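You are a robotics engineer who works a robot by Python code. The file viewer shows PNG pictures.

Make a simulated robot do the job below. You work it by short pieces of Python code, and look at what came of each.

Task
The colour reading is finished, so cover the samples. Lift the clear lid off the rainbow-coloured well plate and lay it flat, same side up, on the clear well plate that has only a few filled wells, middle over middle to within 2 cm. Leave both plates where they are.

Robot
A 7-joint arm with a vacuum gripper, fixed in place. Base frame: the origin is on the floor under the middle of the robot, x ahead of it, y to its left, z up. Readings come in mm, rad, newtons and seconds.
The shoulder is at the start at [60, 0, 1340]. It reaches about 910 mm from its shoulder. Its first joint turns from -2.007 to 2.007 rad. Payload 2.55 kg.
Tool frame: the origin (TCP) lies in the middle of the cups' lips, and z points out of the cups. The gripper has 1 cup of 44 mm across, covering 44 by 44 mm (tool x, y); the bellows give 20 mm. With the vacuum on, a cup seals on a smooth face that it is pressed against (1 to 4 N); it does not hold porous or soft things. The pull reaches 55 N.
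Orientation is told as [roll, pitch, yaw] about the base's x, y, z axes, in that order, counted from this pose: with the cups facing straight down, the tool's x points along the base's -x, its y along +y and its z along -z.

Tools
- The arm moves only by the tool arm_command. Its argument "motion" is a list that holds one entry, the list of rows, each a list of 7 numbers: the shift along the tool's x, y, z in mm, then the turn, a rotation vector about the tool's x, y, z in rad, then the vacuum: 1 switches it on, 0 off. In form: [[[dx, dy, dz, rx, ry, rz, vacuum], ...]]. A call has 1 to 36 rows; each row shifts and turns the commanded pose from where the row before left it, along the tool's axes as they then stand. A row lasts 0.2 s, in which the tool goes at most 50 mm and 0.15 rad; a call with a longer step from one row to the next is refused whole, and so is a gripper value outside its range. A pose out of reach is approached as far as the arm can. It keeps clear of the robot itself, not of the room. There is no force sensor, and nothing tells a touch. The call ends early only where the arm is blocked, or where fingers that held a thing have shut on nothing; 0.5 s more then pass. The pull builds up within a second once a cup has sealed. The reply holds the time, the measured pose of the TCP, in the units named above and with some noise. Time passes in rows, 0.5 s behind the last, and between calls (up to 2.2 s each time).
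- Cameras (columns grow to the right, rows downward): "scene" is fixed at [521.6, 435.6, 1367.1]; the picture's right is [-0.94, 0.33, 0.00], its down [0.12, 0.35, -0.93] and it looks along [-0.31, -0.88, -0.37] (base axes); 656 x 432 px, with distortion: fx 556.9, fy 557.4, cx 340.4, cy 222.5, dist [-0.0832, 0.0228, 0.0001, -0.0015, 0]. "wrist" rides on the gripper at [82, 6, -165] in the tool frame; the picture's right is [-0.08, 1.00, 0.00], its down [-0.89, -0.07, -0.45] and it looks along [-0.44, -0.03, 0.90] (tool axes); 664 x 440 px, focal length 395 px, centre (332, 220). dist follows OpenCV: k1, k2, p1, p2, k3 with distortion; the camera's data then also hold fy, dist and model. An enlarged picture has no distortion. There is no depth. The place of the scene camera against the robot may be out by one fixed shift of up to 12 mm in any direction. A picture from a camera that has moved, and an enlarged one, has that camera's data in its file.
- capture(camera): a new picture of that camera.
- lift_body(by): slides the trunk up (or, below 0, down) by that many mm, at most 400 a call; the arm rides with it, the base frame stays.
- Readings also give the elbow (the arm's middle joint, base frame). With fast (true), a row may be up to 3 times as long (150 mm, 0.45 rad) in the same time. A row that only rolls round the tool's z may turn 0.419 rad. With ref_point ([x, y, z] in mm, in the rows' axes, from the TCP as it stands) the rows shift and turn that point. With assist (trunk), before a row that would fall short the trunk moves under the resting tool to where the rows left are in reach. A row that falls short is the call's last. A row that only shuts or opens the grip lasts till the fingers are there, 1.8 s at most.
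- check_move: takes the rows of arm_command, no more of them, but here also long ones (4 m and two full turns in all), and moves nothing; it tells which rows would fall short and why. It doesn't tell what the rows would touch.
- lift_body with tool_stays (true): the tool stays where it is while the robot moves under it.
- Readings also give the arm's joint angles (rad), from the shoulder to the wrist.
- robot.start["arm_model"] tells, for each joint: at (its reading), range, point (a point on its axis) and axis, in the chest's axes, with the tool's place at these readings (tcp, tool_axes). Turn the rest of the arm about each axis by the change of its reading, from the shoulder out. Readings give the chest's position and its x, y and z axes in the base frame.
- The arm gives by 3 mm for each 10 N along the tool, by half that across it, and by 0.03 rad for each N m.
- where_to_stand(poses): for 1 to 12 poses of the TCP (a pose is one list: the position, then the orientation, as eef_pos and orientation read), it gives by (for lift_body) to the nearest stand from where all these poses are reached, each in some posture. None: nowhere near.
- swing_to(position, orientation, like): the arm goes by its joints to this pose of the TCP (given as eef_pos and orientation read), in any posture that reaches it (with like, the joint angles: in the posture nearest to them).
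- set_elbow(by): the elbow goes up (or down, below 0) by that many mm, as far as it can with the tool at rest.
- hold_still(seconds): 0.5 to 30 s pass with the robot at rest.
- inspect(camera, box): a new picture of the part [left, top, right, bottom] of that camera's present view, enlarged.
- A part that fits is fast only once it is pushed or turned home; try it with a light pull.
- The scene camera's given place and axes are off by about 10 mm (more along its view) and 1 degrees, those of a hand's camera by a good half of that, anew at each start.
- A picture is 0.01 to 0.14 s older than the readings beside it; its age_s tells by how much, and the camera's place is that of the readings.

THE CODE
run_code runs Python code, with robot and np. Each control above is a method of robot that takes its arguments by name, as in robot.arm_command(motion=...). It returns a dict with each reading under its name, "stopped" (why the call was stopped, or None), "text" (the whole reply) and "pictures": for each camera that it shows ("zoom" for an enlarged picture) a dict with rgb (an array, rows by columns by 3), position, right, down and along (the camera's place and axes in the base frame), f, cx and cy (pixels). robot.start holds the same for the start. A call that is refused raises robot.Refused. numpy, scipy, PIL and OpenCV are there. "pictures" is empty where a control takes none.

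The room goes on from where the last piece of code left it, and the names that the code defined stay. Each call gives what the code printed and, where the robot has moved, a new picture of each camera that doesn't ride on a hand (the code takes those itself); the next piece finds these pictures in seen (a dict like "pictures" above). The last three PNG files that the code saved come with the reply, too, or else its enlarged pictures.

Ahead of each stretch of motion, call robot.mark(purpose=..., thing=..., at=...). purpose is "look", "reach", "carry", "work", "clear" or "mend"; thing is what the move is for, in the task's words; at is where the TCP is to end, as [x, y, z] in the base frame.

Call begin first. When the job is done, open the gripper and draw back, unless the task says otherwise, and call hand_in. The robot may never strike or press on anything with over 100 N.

Request:
begin()

```text
The code runs in /workdir/runs/start0.
time: 0.0
eef_pos: [397.8, 17.2, 1198.3]
orientation: [-0.001, -0.001, -0.001]
joint angles: [-0.045, 0.154, -0.068, 2.187, 0.0, 0.869, 0.045]
elbow: [132.2, -0.7, 1648.7]
trunk travel left (down, up): [-892.0, 98.0]
chest position: [-0.2, 1.2, 1340.6]
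chest axes: [[1.0, 0.0002, -0.0004], [-0.0002, 1.0, -0.0011], [0.0004, 0.0011, 1.0]]
at 0 s; pictures: scene
```

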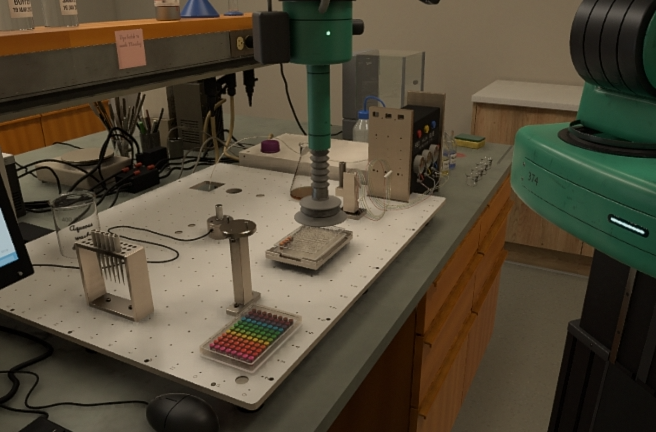

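```python
from PIL import Image
s=robot.start
for k,v in s.items():
    if k!='pictures': print(k,v)
for k,p in s['pictures'].items():
    print(k,{a:b for a,b in p.items() if a!='rgb'})
w=robot.capture(camera='wrist')
W0=w['pictures']['wrist']
print({a:b for a,b in W0.items() if a!='rgb'})
Image.fromarray(W0['rgb']).resize((1328,880),Image.LANCZOS).save('w0.png')
z1=robot.inspect(camera='scene',box=[185,290,320,380])['pictures']['zoom']
z2=robot.inspect(camera='scene',box=[245,200,380,290])['pictures']['zoom']
Image.fromarray(z1['rgb']).save('z1.png');Image.fromarray(z2['rgb']).save('z2.png')
print({a:b for a,b in z1.items() if a!='rgb'},z1['rgb'].shape)
```

```text
stopped None
text time: 0.0
eef_pos: [397.8, 17.2, 1198.3]
orientation: [-0.001, -0.001, -0.001]
joint angles: [-0.045, 0.154, -0.068, 2.187, 0.0, 0.869, 0.045]
elbow: [132.2, -0.7, 1648.7]
trunk travel left (down, up): [-892.0, 98.0]
chest position: [-0.2, 1.2, 1340.6]
chest axes: [[1.0, 0.0002, -0.0004], [-0.0002, 1.0, -0.0011], [0.0004, 0.0011, 1.0]]
time 0.0
eef_pos [397.8, 17.2, 1198.3]
orientation [-0.001, -0.001, -0.001]
joint angles [-0.045, 0.154, -0.068, 2.187, 0.0, 0.869, 0.045]
elbow [132.2, -0.7, 1648.7]
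trunk travel left (down, up) [-892.0, 98.0]
chest position [-0.2, 1.2, 1340.6]
chest axes [[1.0, 0.0002, -0.0004], [-0.0002, 1.0, -0.0011], [0.0004, 0.0011, 1.0]]
arm_model {'at': [-0.0452, 0.15272, -0.06842, 2.18777, 0.0, 0.86952, 0.04503], 'range': [[-1.95477, 1.95477], [-0.31416, 2.70526], [-0.45379, 1.65806], [0.03491, 2.56563], [-2.86234, 2.86234], [-2.00713, 0.95993], [-3.00197, 3.00197]], 'point': [[59.5, -1.4, -99.8], [59.5, -1.5, 0.2], [83.3, -0.6, 155.3], [132.0, 1.4, 308.6], [232.3, 6.0, 270.7], [396.5, 13.6, 132.0], [396.5, 13.7, 62.0]], 'axis': [[0.0004, 0.0011, -1.0], [-0.0452, 0.999, 0.0011], [-0.0452, 0.999, 0.0011], [-0.0452, 0.999, 0.0011], [0.7635, 0.0353, -0.6449], [-0.0453, 0.999, 0.0011], [0.0003, 0.0011, -1.0]], 'slides': [False, False, False, False, False, False, False], 'tcp': [396.6, 13.9, -141.0], 'tool_axes': [[-1.0, -0.0002, -0.0003], [-0.0002, 1.0, 0.0011], [0.0003, 0.0011, -1.0]]}
scene {'position': array([ 521.6,  435.6, 1367.1]), 'right': array([-0.943 ,  0.3327,  0.    ]), 'down': array([ 0.1221,  0.3462, -0.9302]), 'along': array([-0.3094, -0.8772, -0.3671]), 'f': 556.9, 'cx': 340.4, 'cy': 222.5, 'fy': 557.4, 'dist': array([-0.0832,  0.0228,  0.0001, -0.0015,  0.    ]), 'model': 'radial', 'age_s': 0.024}
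wrist {'position': array([ 315.2,   22.5, 1362.9]), 'right': array([ 7.940e-02,  9.968e-01, -8.000e-04]), 'down': array([ 0.8925, -0.0708,  0.4455]), 'along': array([ 0.444 , -0.0361, -0.8952]), 'f': 395.2, 'cx': 332.0, 'cy': 220.0, 'age_s': 0.052}
{'position': array([ 315.2,   22.5, 1362.9]), 'right': array([ 7.940e-02,  9.968e-01, -8.000e-04]), 'down': array([ 0.8925, -0.0708,  0.4455]), 'along': array([ 0.444 , -0.0361, -0.8952]), 'f': 395.2, 'cx': 332.0, 'cy': 220.0, 'age_s': 0.052}
{'position': array([ 521.6,  435.6, 1367.1]), 'right': array([-0.943 ,  0.3327,  0.    ]), 'down': array([ 0.1221,  0.3462, -0.9302]), 'along': array([-0.3094, -0.8772, -0.3671]), 'f': 2655.3, 'cx': 751.1, 'cy': -321.8, 'age_s': 0.024} (437, 656, 3)
at 0 s; pictures: w0.png, z1.png, z2.png
```

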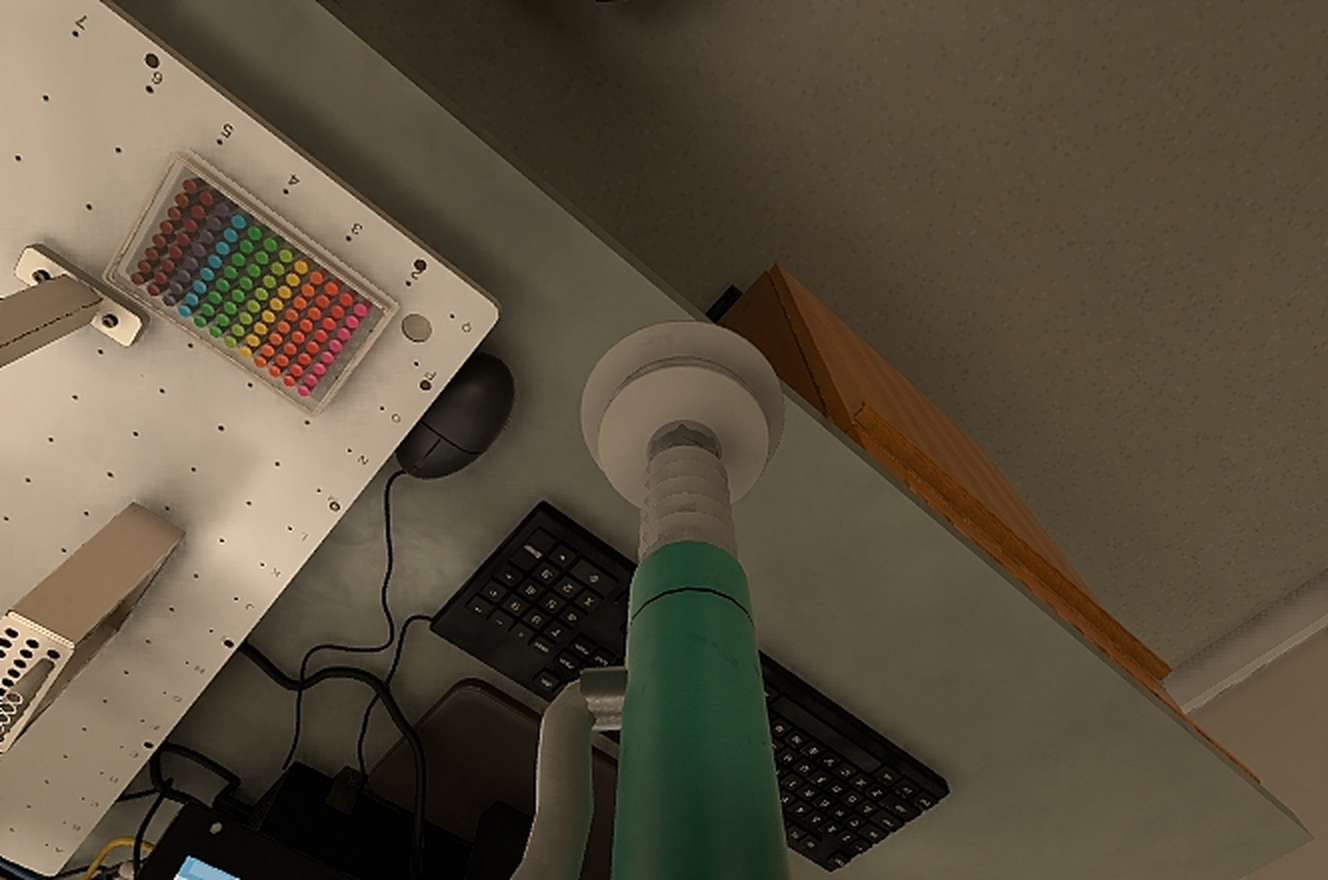

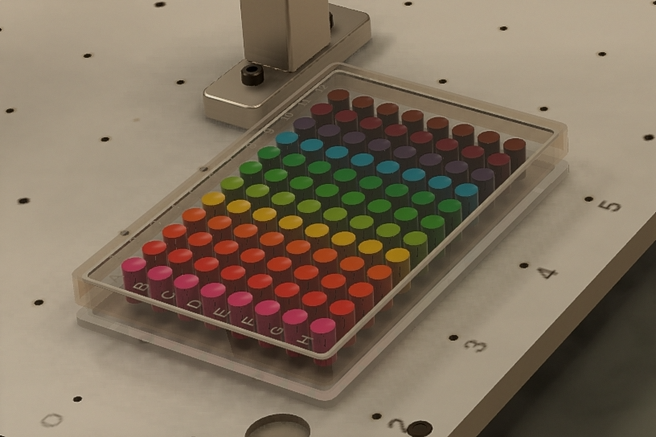

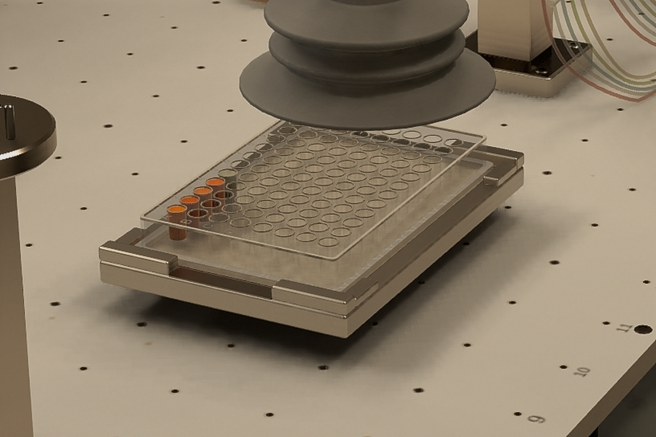

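```python
def zoom(cam,box,name,up=2):
    z=robot.inspect(camera=cam,box=box)['pictures']['zoom']
    im=Image.fromarray(z['rgb']); im.resize((im.width*up,im.height*up),Image.LANCZOS).save(name)
    print(name,z['rgb'].shape,z['f'],z['cx'],z['cy'])
    return z
zw=zoom('wrist',[15,65,235,211],'zw.png')
zs=zoom('scene',[190,295,314,377],'zs.png')
zc=zoom('scene',[254,210,364,282],'zc.png')
```

```text
zw.png (440, 664, 3) 1191.1 955.8 467.1
zs.png (437, 656, 3) 2909.8 793.9 -378.9
zc.png (437, 656, 3) 3314.9 515.3 78.4
at 0 s; pictures: zw.png, zs.png, zc.png
```

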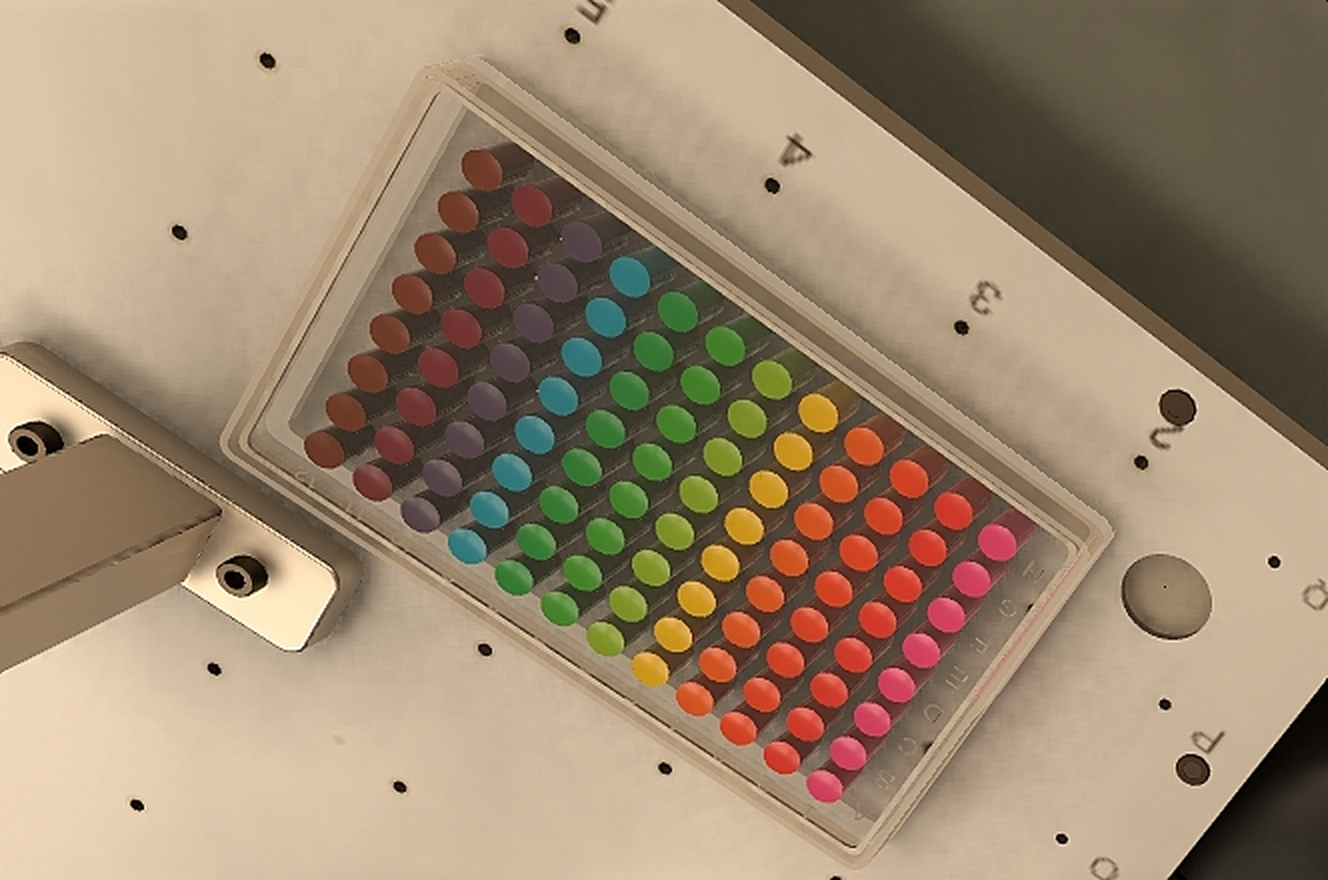

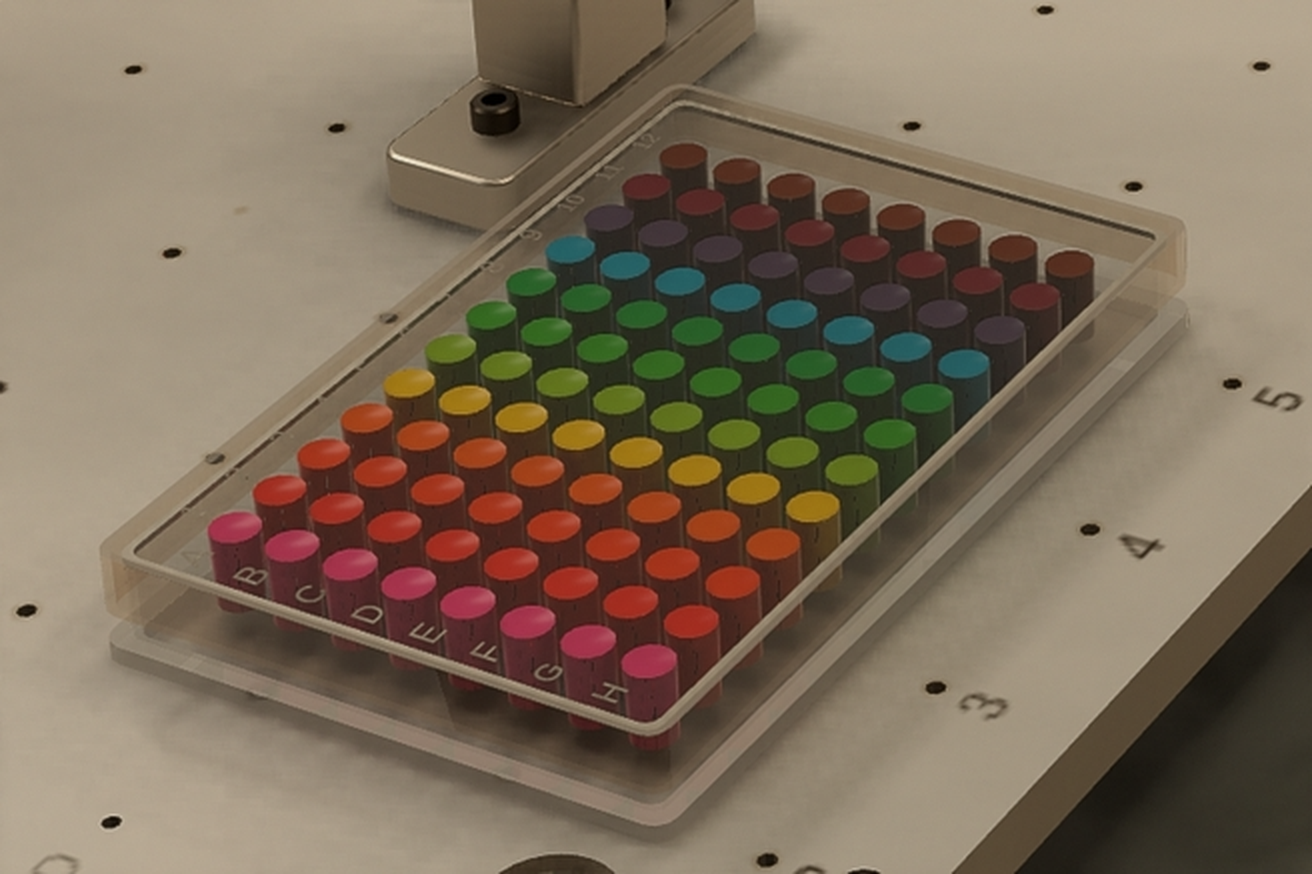

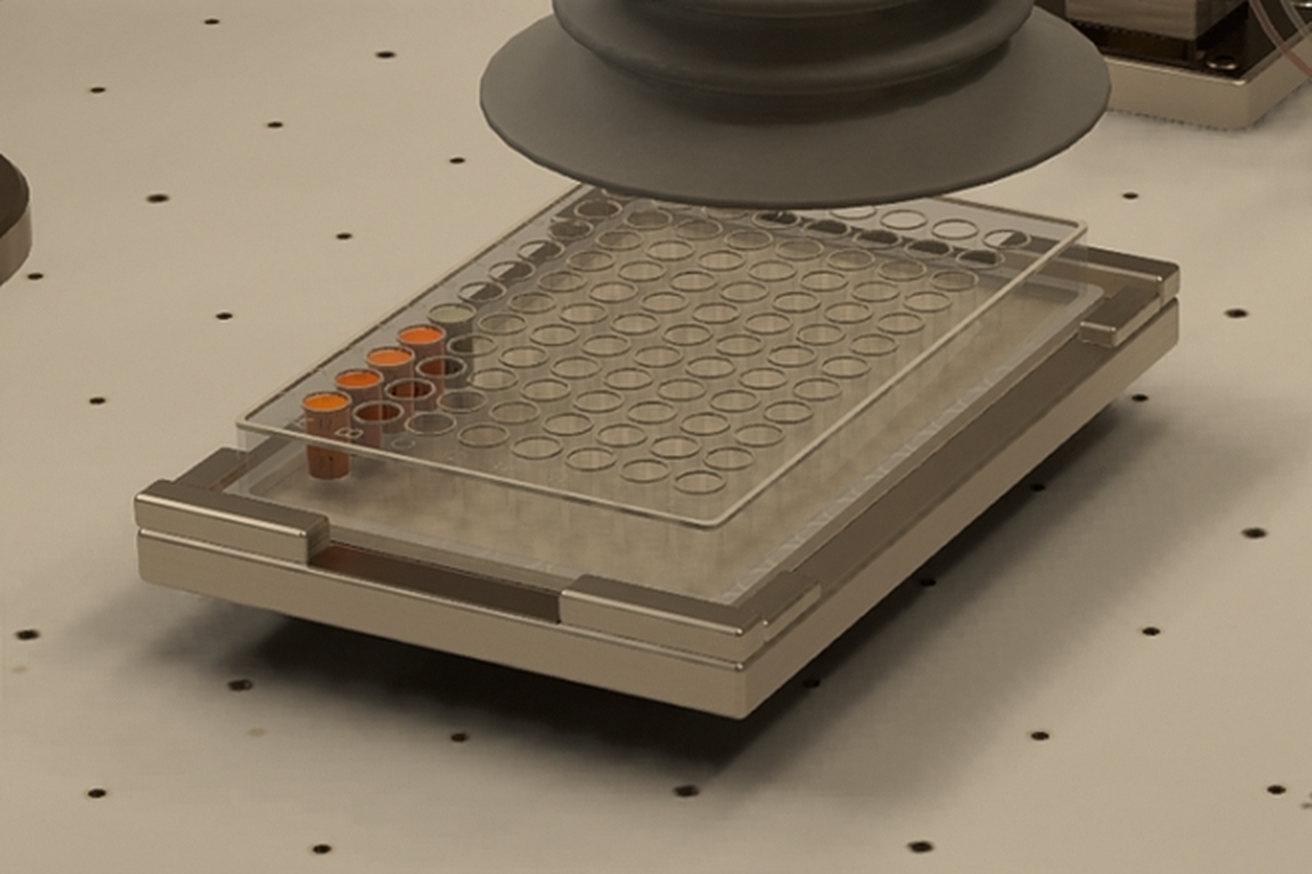

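```python
np.set_printoptions(precision=2,suppress=True,linewidth=150)
def ray(p,u,v,up=2):
    u=(u+0.5)/up-0.5; v=(v+0.5)/up-0.5
    d=np.array(p['along'])+np.array(p['right'])*(u-p['cx'])/p['f']+np.array(p['down'])*(v-p['cy'])/p.get('fy',p['f'])
    return np.array(p['position'],float),d/np.linalg.norm(d)
def tri(rs):
    A=sum(np.eye(3)-np.outer(d,d) for o,d in rs); b=sum((np.eye(3)-np.outer(d,d))@o for o,d in rs)
    X=np.linalg.solve(A,b); return X,[np.linalg.norm(np.cross(X-o,d)) for o,d in rs]
def onz(r,z):
    o,d=r; return o+d*(z-o[2])/d[2]
def proj(p,X,up=2):
    q=np.array(X)-p['position']; a=q@p['along']
    return (np.array([p['cx']+p['f']*(q@p['right'])/a,p['cy']+p.get('fy',p['f'])*(q@p['down'])/a]).T+0.5)*up-0.5
M={'A1':((824,786),(235,527)),'H1':((997,543),(649,662)),'A12':((323,449),(683,156)),'H12':((482,169),(1069,264)),
'h5':((572,36),(1232,383)),'h4':((772,185),(1090,529)),'h3':((961,327),(935,687)),'h2':((1141,462),(767,860)),'hO':((1062,839),(111,822)),
'a':((267,61),(1133,186)),'b':((179,232),(911,126)),'c':((213,668),(336,128)),'d':((400,787),(171,253)),'e':((137,805),(133,69)),'f':((485,649),(388,317)),'g':((665,768),(213,458))}
P={}
for k,(a,b) in M.items():
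    X,e=tri([ray(zw,*a),ray(zs,*b)]);P[k]=X;print(k,X,np.array(e))
for a,b in [('A1','H1'),('A12','H12'),('A1','A12'),('H1','H12'),('h5','h4'),('h4','h3'),('h3','h2'),('a','b'),('c','e')]:
    d=P[b]-P[a];print(a,b,np.linalg.norm(d),np.degrees(np.arctan2(d[1],d[0])))
print(proj(zc,s['eef_pos']),proj(W0,s['eef_pos']))
```

```text
A1 [ 473.97 -195.19  953.87] [2.8 2.8]
H1 [ 430.72 -151.49  953.22] [2.83 2.83]
A12 [ 404.33 -263.77  954.9 ] [2.86 2.86]
H12 [ 360.88 -220.06  954.41] [2.94 2.94]
h5 [ 342.7  -205.55  940.94] [2.99 2.99]
h4 [ 369.02 -179.61  940.37] [3.07 3.07]
h3 [ 395.47 -153.69  939.91] [3.12 3.12]
h2 [ 421.92 -127.56  939.52] [3.1 3.1]
hO [ 493.99 -159.38  940.08] [2.9 2.9]
a [ 342.31 -257.28  941.85] [2.88 2.88]
b [ 368.17 -283.12  942.15] [2.91 2.91]
c [ 446.09 -309.17  942.14] [3.06 3.06]
d [ 472.44 -283.05  941.89] [2.97 2.97]
e [ 471.75 -334.22  943.03] [3.07 3.07]
f [ 446.57 -257.18  941.66] [3. 3.]
g [ 473.06 -231.58  940.92] [3.05 3.05]
A1 H1 61.487548262228145 134.7052179274212
A12 H12 61.63942980536778 134.82899480093167
A1 A12 97.74452008708573 -135.44111019968176
H1 H12 97.87996673057037 -135.53059761705643
h5 h4 36.966096129168484 44.574076986551624
h4 h3 37.03589947110644 44.419209056209986
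h3 h2 37.181978334485464 44.65412224972003
a b 36.56046825785717 -44.979967691898544
c e 35.875335533339474 -44.3081012241087
[712.47 115.47] [670.54 443.79]
at 0 s; pictures: none, as the robot has not moved
```

```python
zcupw=zoom('wrist',[250,150,430,270],'zcupw.png')
zpost=zoom('scene',[150,195,345,325],'zpost.png')
zgr=zoom('scene',[150,0,500,232],'zgr.png')
```

```text
zcupw.png (440, 664, 3) 1449.2 302.7 256.7
zpost.png (437, 656, 3) 1854.0 640.5 92.3
zgr.png (437, 656, 3) 1022.2 356.4 418.2
at 0 s; pictures: zcupw.png, zpost.png, zgr.png
```

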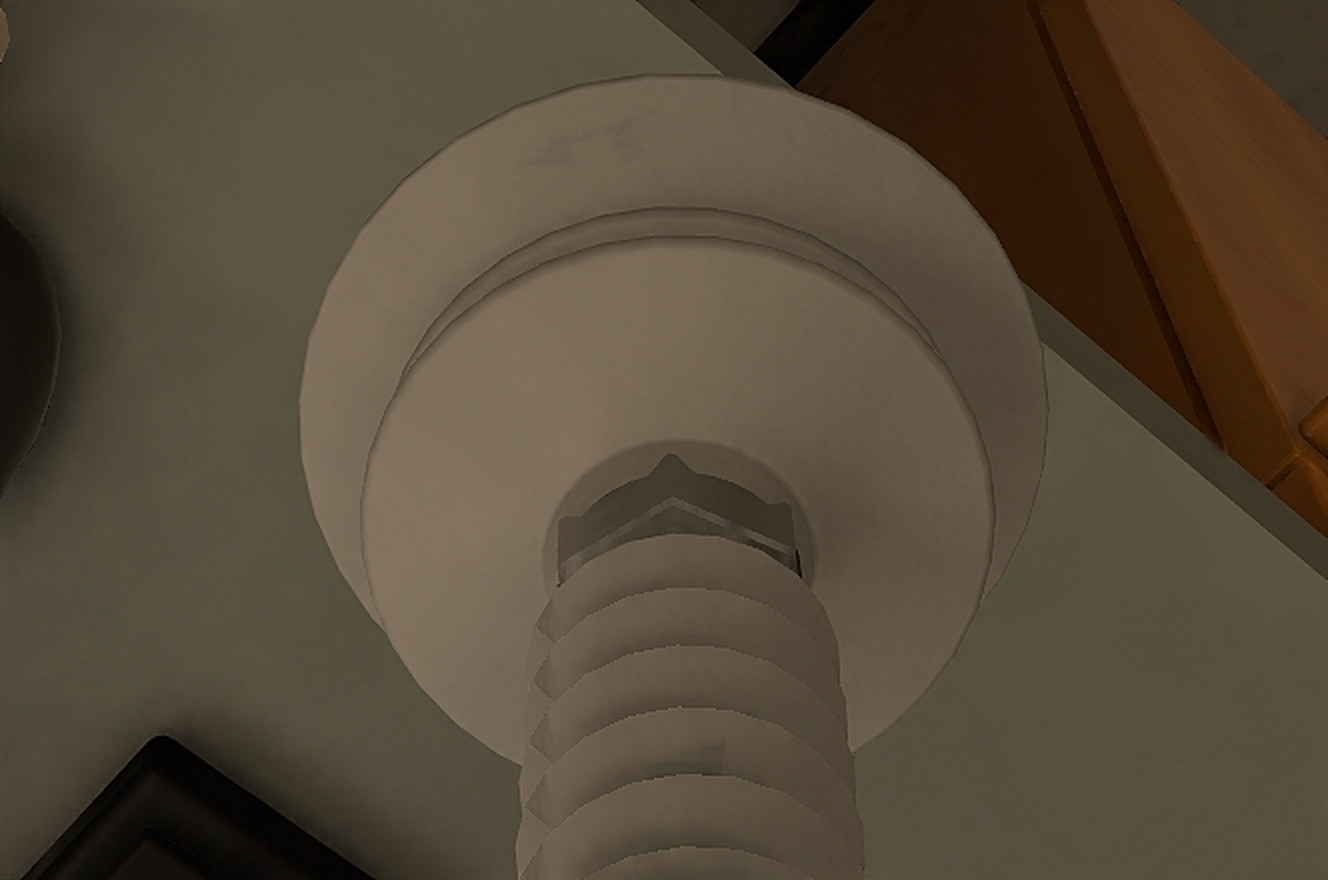

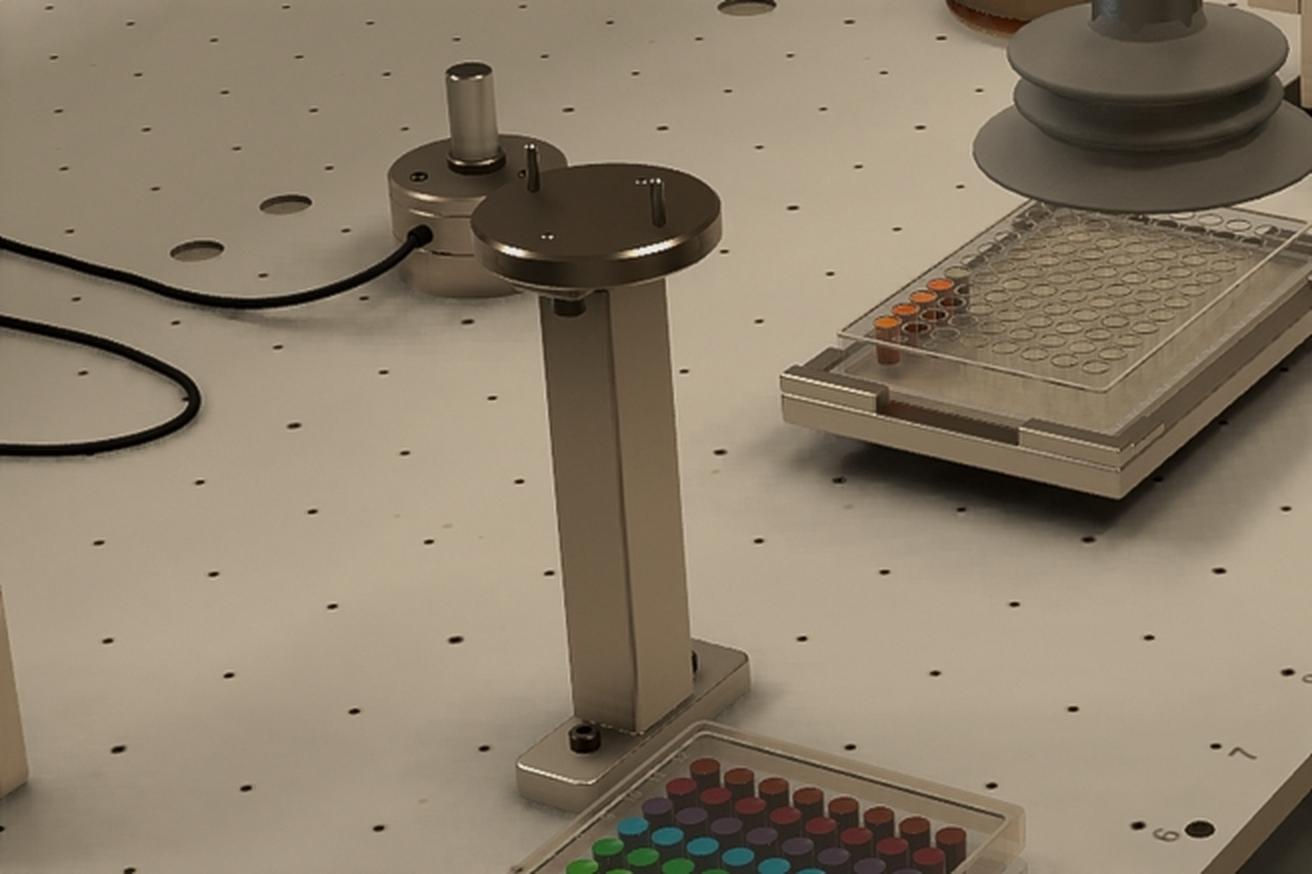

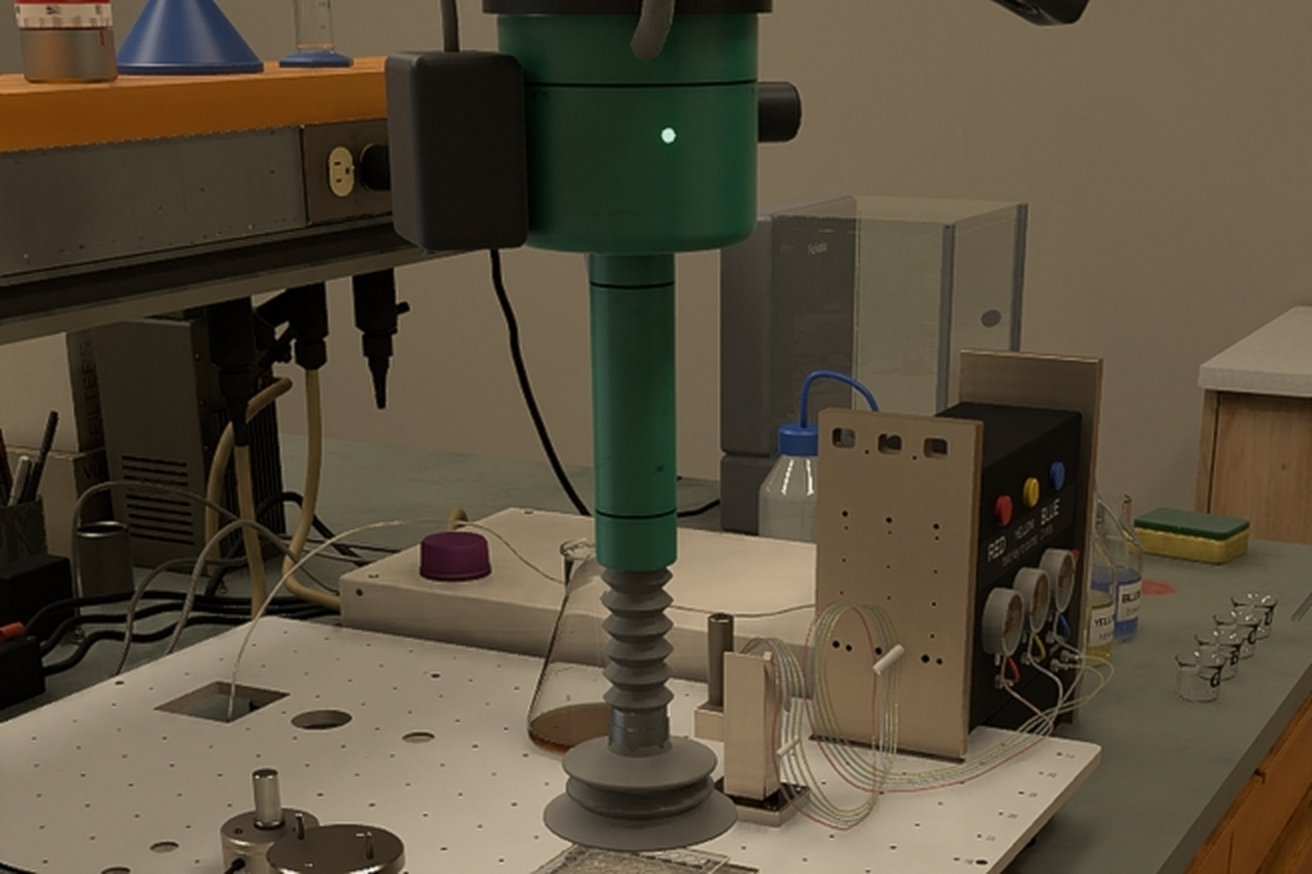

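```python
from scipy.optimize import least_squares
from scipy.spatial.transform import Rotation as Rot
def corr(p,c):
    # c: shift (cam axes) and rotation (cam axes)
    R=np.array([p['right'],p['down'],p['along']]).T
    U,_,Vt=np.linalg.svd(R);R=U@Vt
    R2=R@Rot.from_rotvec(c[3:]).as_matrix()
    q={k:v for k,v in p.items()}
    q['position']=np.array(p['position'])+R@c[:3];q['right'],q['down'],q['along']=R2.T
    return q
lipw=[(300,405),(313,325),(357,235),(400,184),(470,129),(520,105),(590,83),(650,74),(720,74),(790,88),(880,128),(955,186),(1020,280),(1043,345),(1049,410),(1040,480),(1020,540),(316,515),(350,590)]
lips=[(480,95),(490,65),(520,32),(550,15),(495,130),(540,160),(600,184),(700,202),(790,207),(900,199),(1000,176),(1070,143),(1102,112),(1111,88),(1100,55),(1070,25),(1040,8)]
tcp0=np.array(s['eef_pos'])
keys=list(M)
def res0(x):
    cs,cw=x[:6],x[6:12];rl,zd,pitch=x[12:15];X=dict(zip(keys,x[15:].reshape(-1,3)))
    r=list(cs/np.array([8,8,12,.012,.012,.012]))+list(cw/np.array([4,4,7,.007,.007,.007]))
    r.append((rl-22)/.3);r.append((pitch-9)/.15)
    a,b=corr(zw,cw),corr(zs,cs)
    for k in keys:
        r+=list((proj(a,X[k])-M[k][0])/1.5)+list((proj(b,X[k])-M[k][1])/1.5)
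        if k not in('A1','H1','A12','H12'): r.append((X[k][2]-zd)/.2)
    for i,j,n in [('A1','H1',7),('A12','H12',7),('A1','A12',11),('H1','H12',11)]: r.append((np.linalg.norm(X[i]-X[j])-n*pitch)/.1)
    a,b=corr(zcupw,cw),corr(zc,cs)
    for p,L in((a,lipw),(b,lips)):
        for uv in L: r.append((np.linalg.norm((onz(ray(p,*uv),tcp0[2]+.5)-tcp0)[:2])-rl)/.5)
    return np.array(r)
x0=np.r_[np.zeros(12),22,941,9,np.array([P[k] for k in keys]).ravel()]
f=least_squares(res0,x0,x_scale='jac');x=f.x
cs,cw=x[:6],x[6:12]
print(f.cost,cs[:3],np.degrees(cs[3:]),cw[:3],np.degrees(cw[3:]),x[12:15])
X=dict(zip(keys,x[15:].reshape(-1,3)))
for k in keys:print(k,X[k])
print('centre',sum(X[k] for k in('A1','H1','A12','H12'))/4)
cov=np.linalg.inv(f.jac.T@f.jac);print(np.sqrt(np.diag(cov))[:18])
# clear plate
Wc={(0,0):(326,403),(7,0):(700,482),(7,11):(1007,239),(0,3):(421,336),(4,11):(853,210),(7,5):(845,366)}
def well(q,i,j,pitch=9):
    a=q[3];e1=-np.array([np.cos(a),np.sin(a),0]);e2=np.array([-np.sin(a),np.cos(a),0])
    return q[:3]+e1*(j-5.5)*pitch+e2*(i-3.5)*pitch
b=corr(zc,cs)
g=least_squares(lambda q:np.concatenate([proj(b,well(q,*k,x[14]))-v for k,v in Wc.items()]),[250,-400,980,.78]);print(g.x,np.degrees(g.x[3]),g.fun)
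# lid top corners
for a_,b_ in [((858,858),(118,553)),((1080,548),(655,738)),((437,80),(1170,232)),((237,445),(678,95))]:
    print('lid',tri([ray(corr(zw,cw),*a_),ray(corr(zs,cs),*b_)]))
pb=tri([ray(corr(zw,cw),220,513),ray(corr(zs,cs),580,104)]);print('post corner',pb)
b=corr(zpost,cs)
for z in(1060,1070,1080,1090): print(z,onz(ray(b,596,212),z),onz(ray(b,720,206),z))
```

```text
7.1758603450745975 [-3.53 -5.94  0.05] [-0.95 -0.28 -0.19] [-2.08  4.17 10.86] [-0.57 -0.18 -0.  ] [ 22.29 933.12   8.91]
A1 [ 483.86 -198.79  946.7 ]
H1 [ 440.16 -154.31  946.84]
A12 [ 414.17 -267.7   946.67]
H12 [ 370.45 -223.21  946.87]
h5 [ 352.23 -208.75  933.15]
h4 [ 378.57 -182.61  933.13]
h3 [ 405.01 -156.59  933.12]
h2 [ 431.42 -130.42  933.1 ]
hO [ 503.94 -162.85  933.12]
a [ 351.94 -261.18  933.14]
b [ 377.98 -287.49  933.11]
c [ 456.48 -314.11  933.06]
d [ 482.89 -287.82  933.12]
e [ 482.49 -340.22  933.14]
f [ 456.74 -261.55  933.16]
g [ 483.28 -235.52  933.1 ]
centre [ 427.16 -211.    946.77]
[2.63 1.12 4.64 0.   0.01 0.   0.87 0.6  1.86 0.   0.   0.01 0.22 2.76 0.09 1.71 2.62 2.61]
[ 275.92 -446.64  968.96    0.78] 44.742169967705095 [ 0.03 -1.23  0.42  0.71 -0.77  0.59 -0.36 -0.98 -0.09 -0.3   0.71  1.2 ]
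lid (array([ 498.3 , -195.74,  948.2 ]), [np.float64(0.036194489676199905), np.float64(0.036194489676341375)])
lid (array([ 442.29, -139.95,  946.5 ]), [np.float64(0.1411486169422784), np.float64(0.14114861694220268)])
lid (array([ 356.03, -224.85,  947.99]), [np.float64(0.04932869879476133), np.float64(0.049328698794958575)])
lid (array([ 412.05, -281.4 ,  948.22]), [np.float64(0.11971997068878486), np.float64(0.11971997068876739)])
post corner (array([ 424.57, -292.99,  942.87]), [np.float64(0.31348811502019), np.float64(0.31348811501987967)])
1060 [ 422.11 -315.07 1060.  ] [ 396.07 -309.69 1060.  ]
1070 [ 425.38 -291.16 1070.  ] [ 400.17 -285.95 1070.  ]
1080 [ 428.64 -267.26 1080.  ] [ 404.27 -262.22 1080.  ]
1090 [ 431.91 -243.35 1090.  ] [ 408.37 -238.48 1090.  ]
at 0 s; pictures: none, as the robot has not moved
```

```python
R0=np.diag([-1.,1,-1])
def toolR(o): return Rot.from_euler('xyz',o).as_matrix()@R0
def state(n=6):
    rs=[robot.capture(camera='wrist') for _ in range(n)]
    return np.mean([r['eef_pos'] for r in rs],0),np.mean([r['orientation'] for r in rs],0),np.std([r['eef_pos'] for r in rs],0)
def mkrows(p0,o0,pts,o1,vac):
    Ra,Rb=toolR(o0),toolR(o1);rv=Rot.from_matrix(Ra.T@Rb).as_rotvec()
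    pts=np.array(pts);L=np.linalg.norm(np.diff(np.vstack([p0,pts]),axis=0),axis=1);fr=L/L.sum()
    rows=[];R=Ra;p=np.array(p0)
    for i,q in enumerate(pts):
        d=R.T@(q-p);r=rv*fr[i];v=vac[i] if hasattr(vac,'__len__') else vac
        rows.append([float(a) for a in(*d,*r)]+[v]);R=R@Rot.from_rotvec(r).as_matrix();p=q
    return rows
def bez(ctrl,n):
    from scipy.special import comb
    c=np.array(ctrl,float);m=len(c)-1;t=np.linspace(0,1,600)
    B=sum(comb(m,k)*(t**k*(1-t)**(m-k))[:,None]*c[k] for k in range(m+1))
    return along(B,n)
def along(B,n):
    sl=np.r_[0,np.cumsum(np.linalg.norm(np.diff(B,axis=0),axis=1))]
    u=np.arange(1,n+1)/n;u=(3*u**2-2*u**3)*sl[-1]
    return np.array([np.interp(u,sl,B[:,k]) for k in range(3)]).T
print(w.keys())
p0=tcp0;o0=np.array(s['orientation'])
tgt=np.array([427.2,-210.5,1000])
pts=bez([p0,[425,-195,1110],tgt],12)
rows=mkrows(p0,o0,pts,[0,0,0],0)
c=robot.check_move(motion=[rows]);print(c['text'])
print(robot.where_to_stand(poses=[[427,-210,940,0,0,0],[276,-447,965,0,0,0],[350,-280,1020,0,0,0]])['text'])
```

```text
dict_keys(['stopped', 'text', 'taken', 'pictures'])
every row is in reach
by: 0.0
at 0 s; pictures: scene
```

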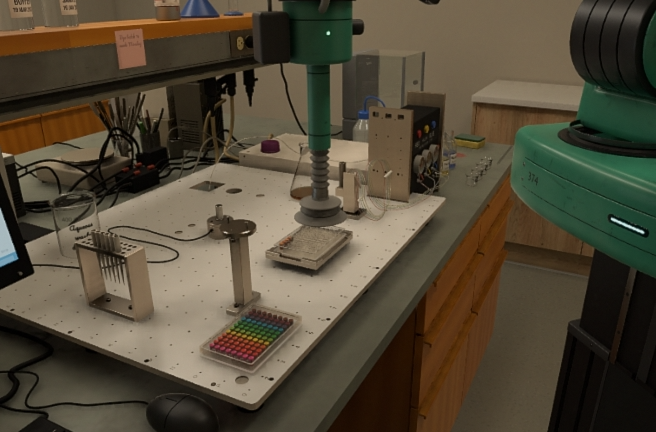

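```python
robot.mark(purpose='reach',thing='clear lid on the rainbow-coloured well plate',at=[427.2,-210.5,946])
r1=robot.arm_command(motion=[rows]);print(r1['text'])
W1=robot.capture(camera='wrist')['pictures']['wrist'];print({a:b for a,b in W1.items() if a!='rgb'})
zw1=zoom('wrist',[140,50,530,310],'zw1.png')
zs1=zoom('scene',[175,275,330,378],'zs1.png')
zc1=zoom('scene',[254,210,364,282],'zc1.png')
```

```text
time: 3.5
eef_pos: [425.9, -212.3, 1000.9]
orientation: [-0.001, 0.001, -0.001]
joint angles: [0.525, 0.721, 0.113, 1.82, -0.003, 0.487, -0.524]
elbow: [270.8, -122.3, 1535.0]
joints allow a turn about the tool's z of: [3.491, -2.443]
trunk travel left (down, up): [-892.0, 98.0]
chest position: [2.3, -0.0, 1340.4]
chest axes: [[1.0, 0.0, -0.0009], [0.0, 1.0, -0.0001], [0.0009, 0.0001, 1.0]]
{'position': array([ 346.2, -205.7, 1165. ]), 'right': array([ 0.08,  1.  , -0.  ]), 'down': array([ 0.89, -0.07,  0.45]), 'along': array([ 0.44, -0.04, -0.9 ]), 'f': 395.2, 'cx': 332.0, 'cy': 220.0, 'age_s': 0.035}
zw1.png (440, 664, 3) 668.9 326.9 287.7
zs1.png (437, 656, 3) 2324.0 698.7 -219.2
zc1.png (437, 656, 3) 3314.9 515.3 78.4
at 4 s; pictures: scene, zw1.png, zs1.png, zc1.png
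```

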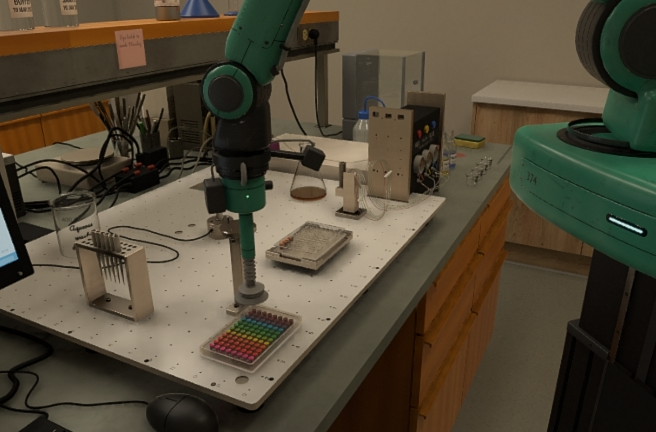

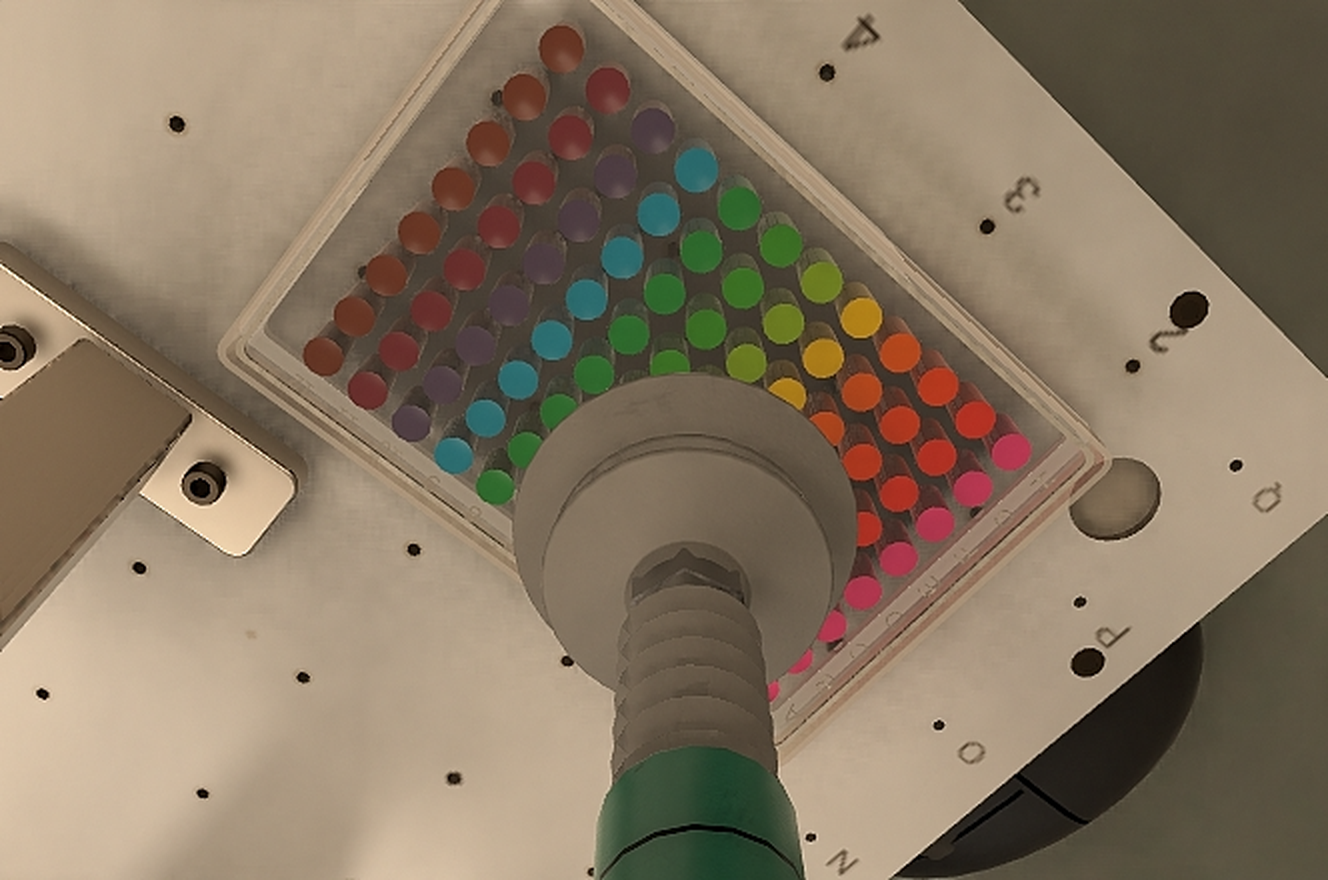

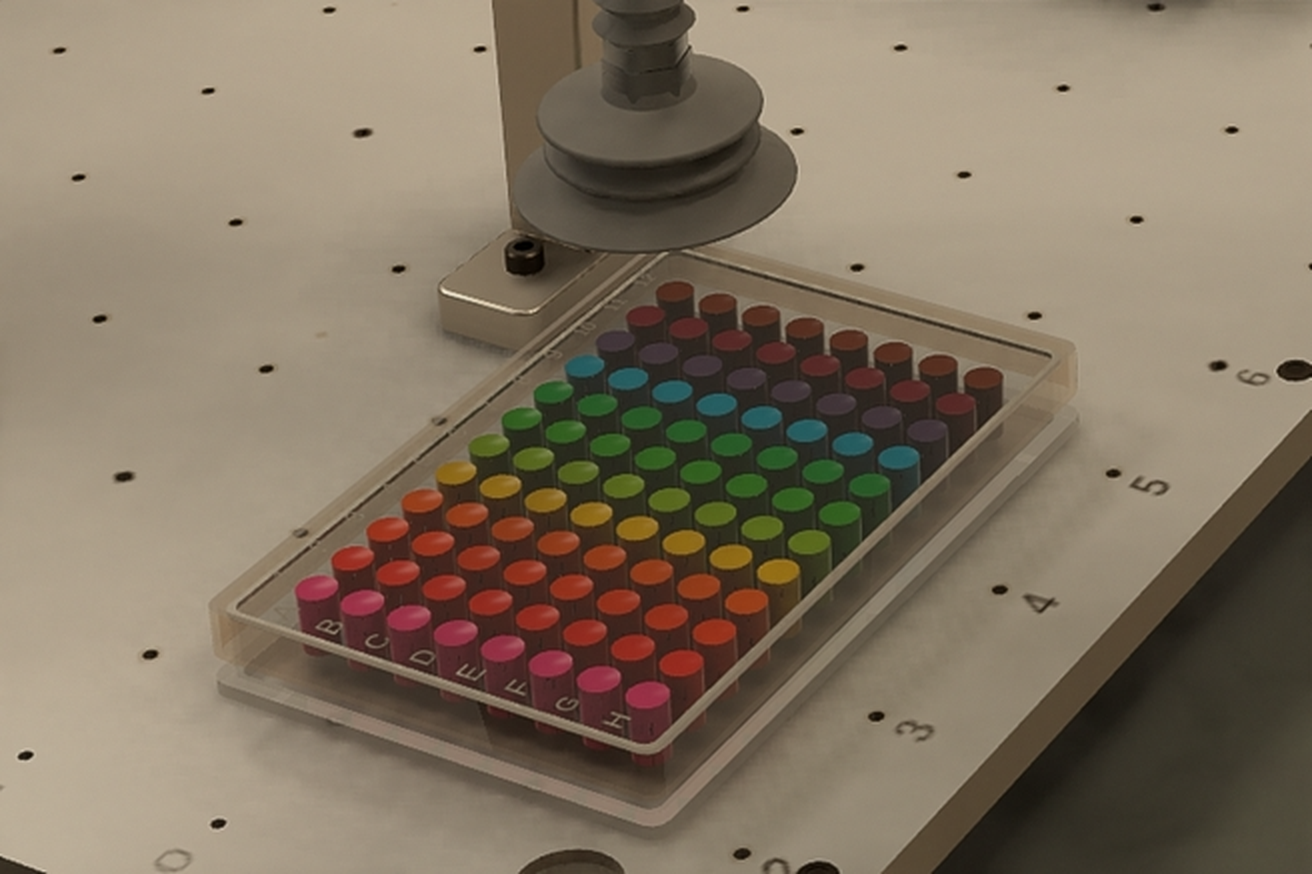

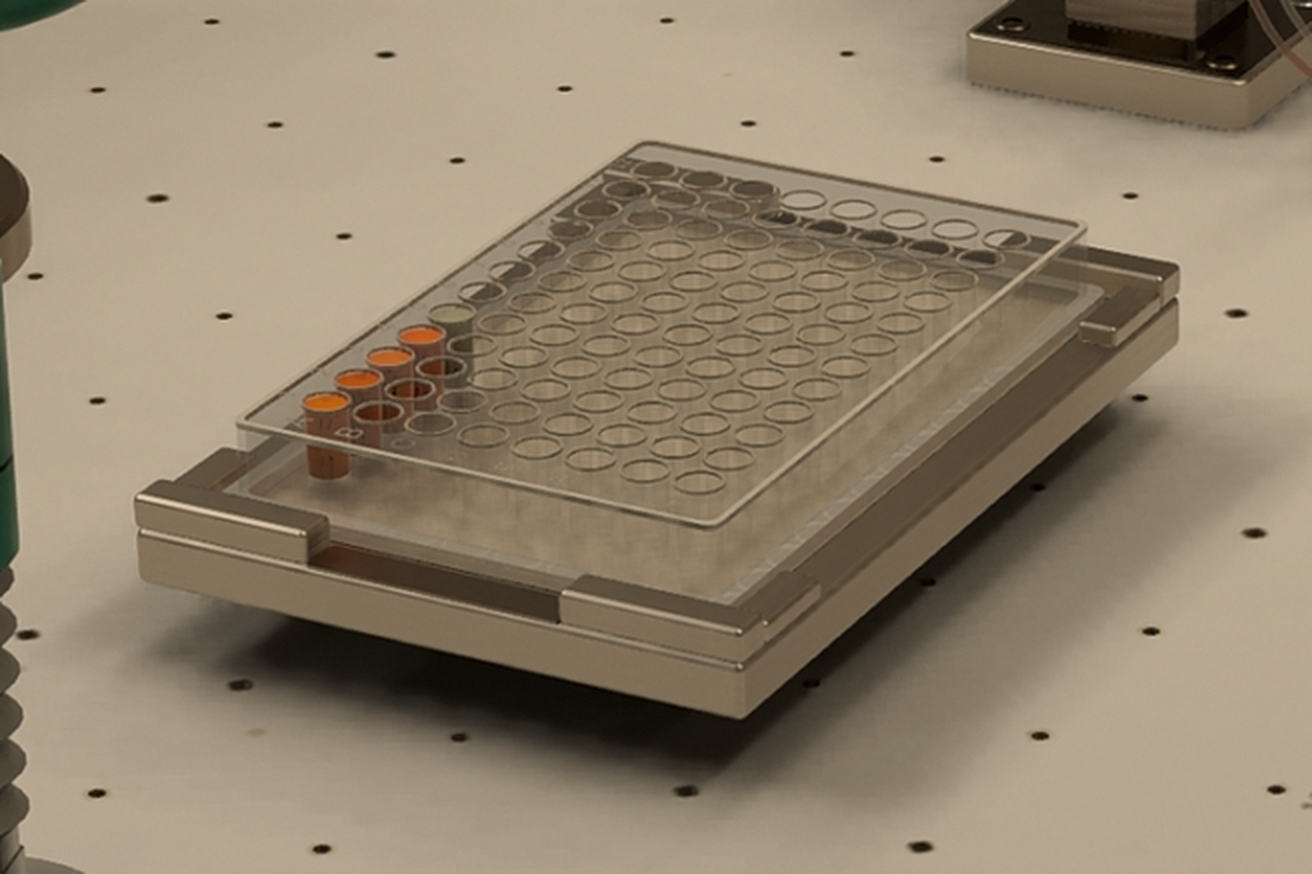

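```python
# general bundle: deck grid + two well grids + cup lips, with per-stop pose noise
def hole(D,i,j):
    a=D[3];e1=-np.array([np.cos(a),np.sin(a),0]);e2=np.array([-np.sin(a),np.cos(a),0])
    return D[:3]+e1*j*D[4]+e2*i*D[4]
D0=np.array([431.42,-130.42,933.1,np.radians(44.68),37.1])
def hidx(p,c,uv,D):
    Xh=onz(ray(corr(p,c),*uv),D[2])-D[:3];a=D[3]
    return np.array([Xh@[-np.sin(a),np.cos(a),0],-Xh@[np.cos(a),np.sin(a),0]])/D[4]
obs=[]  # (pic, cam, stop, kind, idx, uv)
def addholes(p,cam,stop,L,D=None):
    for uv in L:
        ij=hidx(p,cs if cam=='s' else cw,uv,D0 if D is None else D);k=np.round(ij)
        if np.abs(ij-k).max()<.25: obs.append((p,cam,stop,'h',tuple(k),uv))
        else: print('skip',uv,ij)
WI={'A1':(0,0),'H1':(7,0),'A12':(0,11),'H12':(7,11)}
for k,(a,b) in M.items():
    if k in WI: obs+= [(zw,'w',0,'r',WI[k],a),(zs,'s',0,'r',WI[k],b)]
    else: addholes(zw,'w',0,[a]);addholes(zs,'s',0,[b])
for k,uv in {'H1':(1011,451),'A12':(322,356),'H12':(561,48)}.items(): obs.append((zw1,'w',1,'r',WI[k],uv))
addholes(zw1,'w',1,[(827,72),(987,227),(1132,366),(939,725),(177,124),(139,568),(303,677),(42,693),(413,549),(567,660),(202,793),(454,778),(811,837)])
addholes(zc1,'s',0,[(211,21),(385,54),(97,90),(275,125),(457,160),(157,198),(344,236),(224,316),(97,400),(565,88),(748,123),(936,159),(1130,196),(667,20),(847,53),(1237,313),(27,634),(240,685),(459,737),(686,790),(919,846),(97,793),(321,849),(1040,735),(1151,631),(1254,533),(1276,789)])
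Wc[(0,11)]=(654,170)
for k,uv in Wc.items(): obs.append((zc1,'s',0,'c',k,uv))
stops=[tcp0,np.array(r1['eef_pos'])]
lipobs=[(zcupw,'w',0,lipw),(zc,'s',0,lips),(zs1,'s',1,[(514,192),(522,168),(540,151),(525,215),(560,238),(610,251),(660,252),(720,240),(770,214),(794,186),(797,168),(785,143),(765,127)])]
camoff=np.array([-82,6,165.])
print(W0['position']-stops[0],W1['position']-stops[1],zw1['position'])
def unpack(x): return x[:6],x[6:12],x[12],x[13],x[14:19],x[19:23],x[23:27],x[27:].reshape(-1,6)
wpos={0:W0['position'],1:W1['position']}
def resB(x):
    cs,cw,rl,pitch,D,qr,qc,N=unpack(x)
    r=list(cs/np.array([8,8,12,.012,.012,.012]))+list(cw/np.array([4,4,7,.007,.007,.007]))+[(rl-22)/.3,(pitch-9)/.15]
    T=[]
    for i,n in enumerate(N):
        t=wpos[i]+n[:3]-camoff;T.append(t)
        r+=list(n/np.array([1.2,1.2,1.2,.002,.002,.002]))+list((t-stops[i])/1.2)
    cache={}
    def cam(p,c,st):
        if id(p) not in cache:
            if c=='s': q=corr(p,cs)
            else:
                q=corr(p,cw+np.r_[0,0,0,N[st][3:]]);q['position']=q['position']+N[st][:3]
            cache[id(p)]=q
        return cache[id(p)]
    for p,c,st,kind,ij,uv in obs:
        Xp=hole(D,*ij) if kind=='h' else well(qr if kind=='r' else qc,*ij,pitch)
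        r+=list((proj(cam(p,c,st),Xp)-uv)/1.0)
    for p,c,st,L in lipobs:
        for uv in L: r.append((np.linalg.norm((onz(ray(cam(p,c,st),*uv),T[st][2]+.5)-T[st])[:2])-rl)/.5)
    return np.array(r)
def solve(x0):
    global cs,cw,rl,pitch,D,qr,qc,N,xB
    f=least_squares(resB,x0,x_scale='jac',loss='soft_l1',f_scale=2);xB=f.x
    cs,cw,rl,pitch,D,qr,qc,N=unpack(xB);sd=np.sqrt(np.diag(np.linalg.inv(f.jac.T@f.jac)))
    print('cost',f.cost,len(f.fun),np.abs(f.fun).max());print(cs[:3],np.degrees(cs[3:]),cw[:3],np.degrees(cw[3:]),rl,pitch)
    print('deck',D,np.degrees(D[3]));print('rainbow',qr[:3],np.degrees(qr[3]),sd[19:22]);print('clear',qc[:3],np.degrees(qc[3]),sd[23:26])
    for i,n in enumerate(N): print('tcp',i,wpos[i]+n[:3]-camoff,stops[i])
solve(np.r_[cs,cw,22.3,8.91,D0,427.2,-211,946.8,.78,276,-446.6,969,.78,np.zeros(12)])
for a_,b_ in [((858,858),(118,553)),((1080,548),(655,738)),((437,80),(1170,232)),((237,445),(678,95))]:
    a=corr(zw,cw+np.r_[0,0,0,N[0][3:]]);a['position']=a['position']+N[0][:3]
    print('lid',tri([ray(a,*a_),ray(corr(zs,cs),*b_)])[0])
```

```text
[-82.6   5.3 164.6] [-79.7   6.6 164.1] [ 346.2 -205.7 1165. ]
cost 480.0080767331301 245 46.31709425250642
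[-1.26 -6.03 -1.68] [-0.98 -0.58 -0.15] [-3.34  2.89  9.55] [-0.89  0.15 -0.07] 22.35635946012511 8.949857456915865
deck [ 433.12 -131.14  931.89    0.78   37.23] 44.86168030226389
rainbow [ 429.15 -212.06  945.55] 44.82534759577024 [0.87 0.86 0.92]
clear [ 278.07 -450.05  967.17] 44.92400817280841 [1.82 2.35 1.13]
tcp 0 [ 397.89   16.87 1197.95] [ 397.8   17.2 1198.3]
tcp 1 [ 426.53 -212.   1000.55] [ 425.9 -212.3 1000.9]
lid [ 500.6  -196.54  947.14]
lid [ 444.09 -140.63  945.34]
lid [ 357.75 -226.21  946.58]
lid [ 414.25 -282.91  946.88]
at 4 s; pictures: none, as the robot has not moved
```

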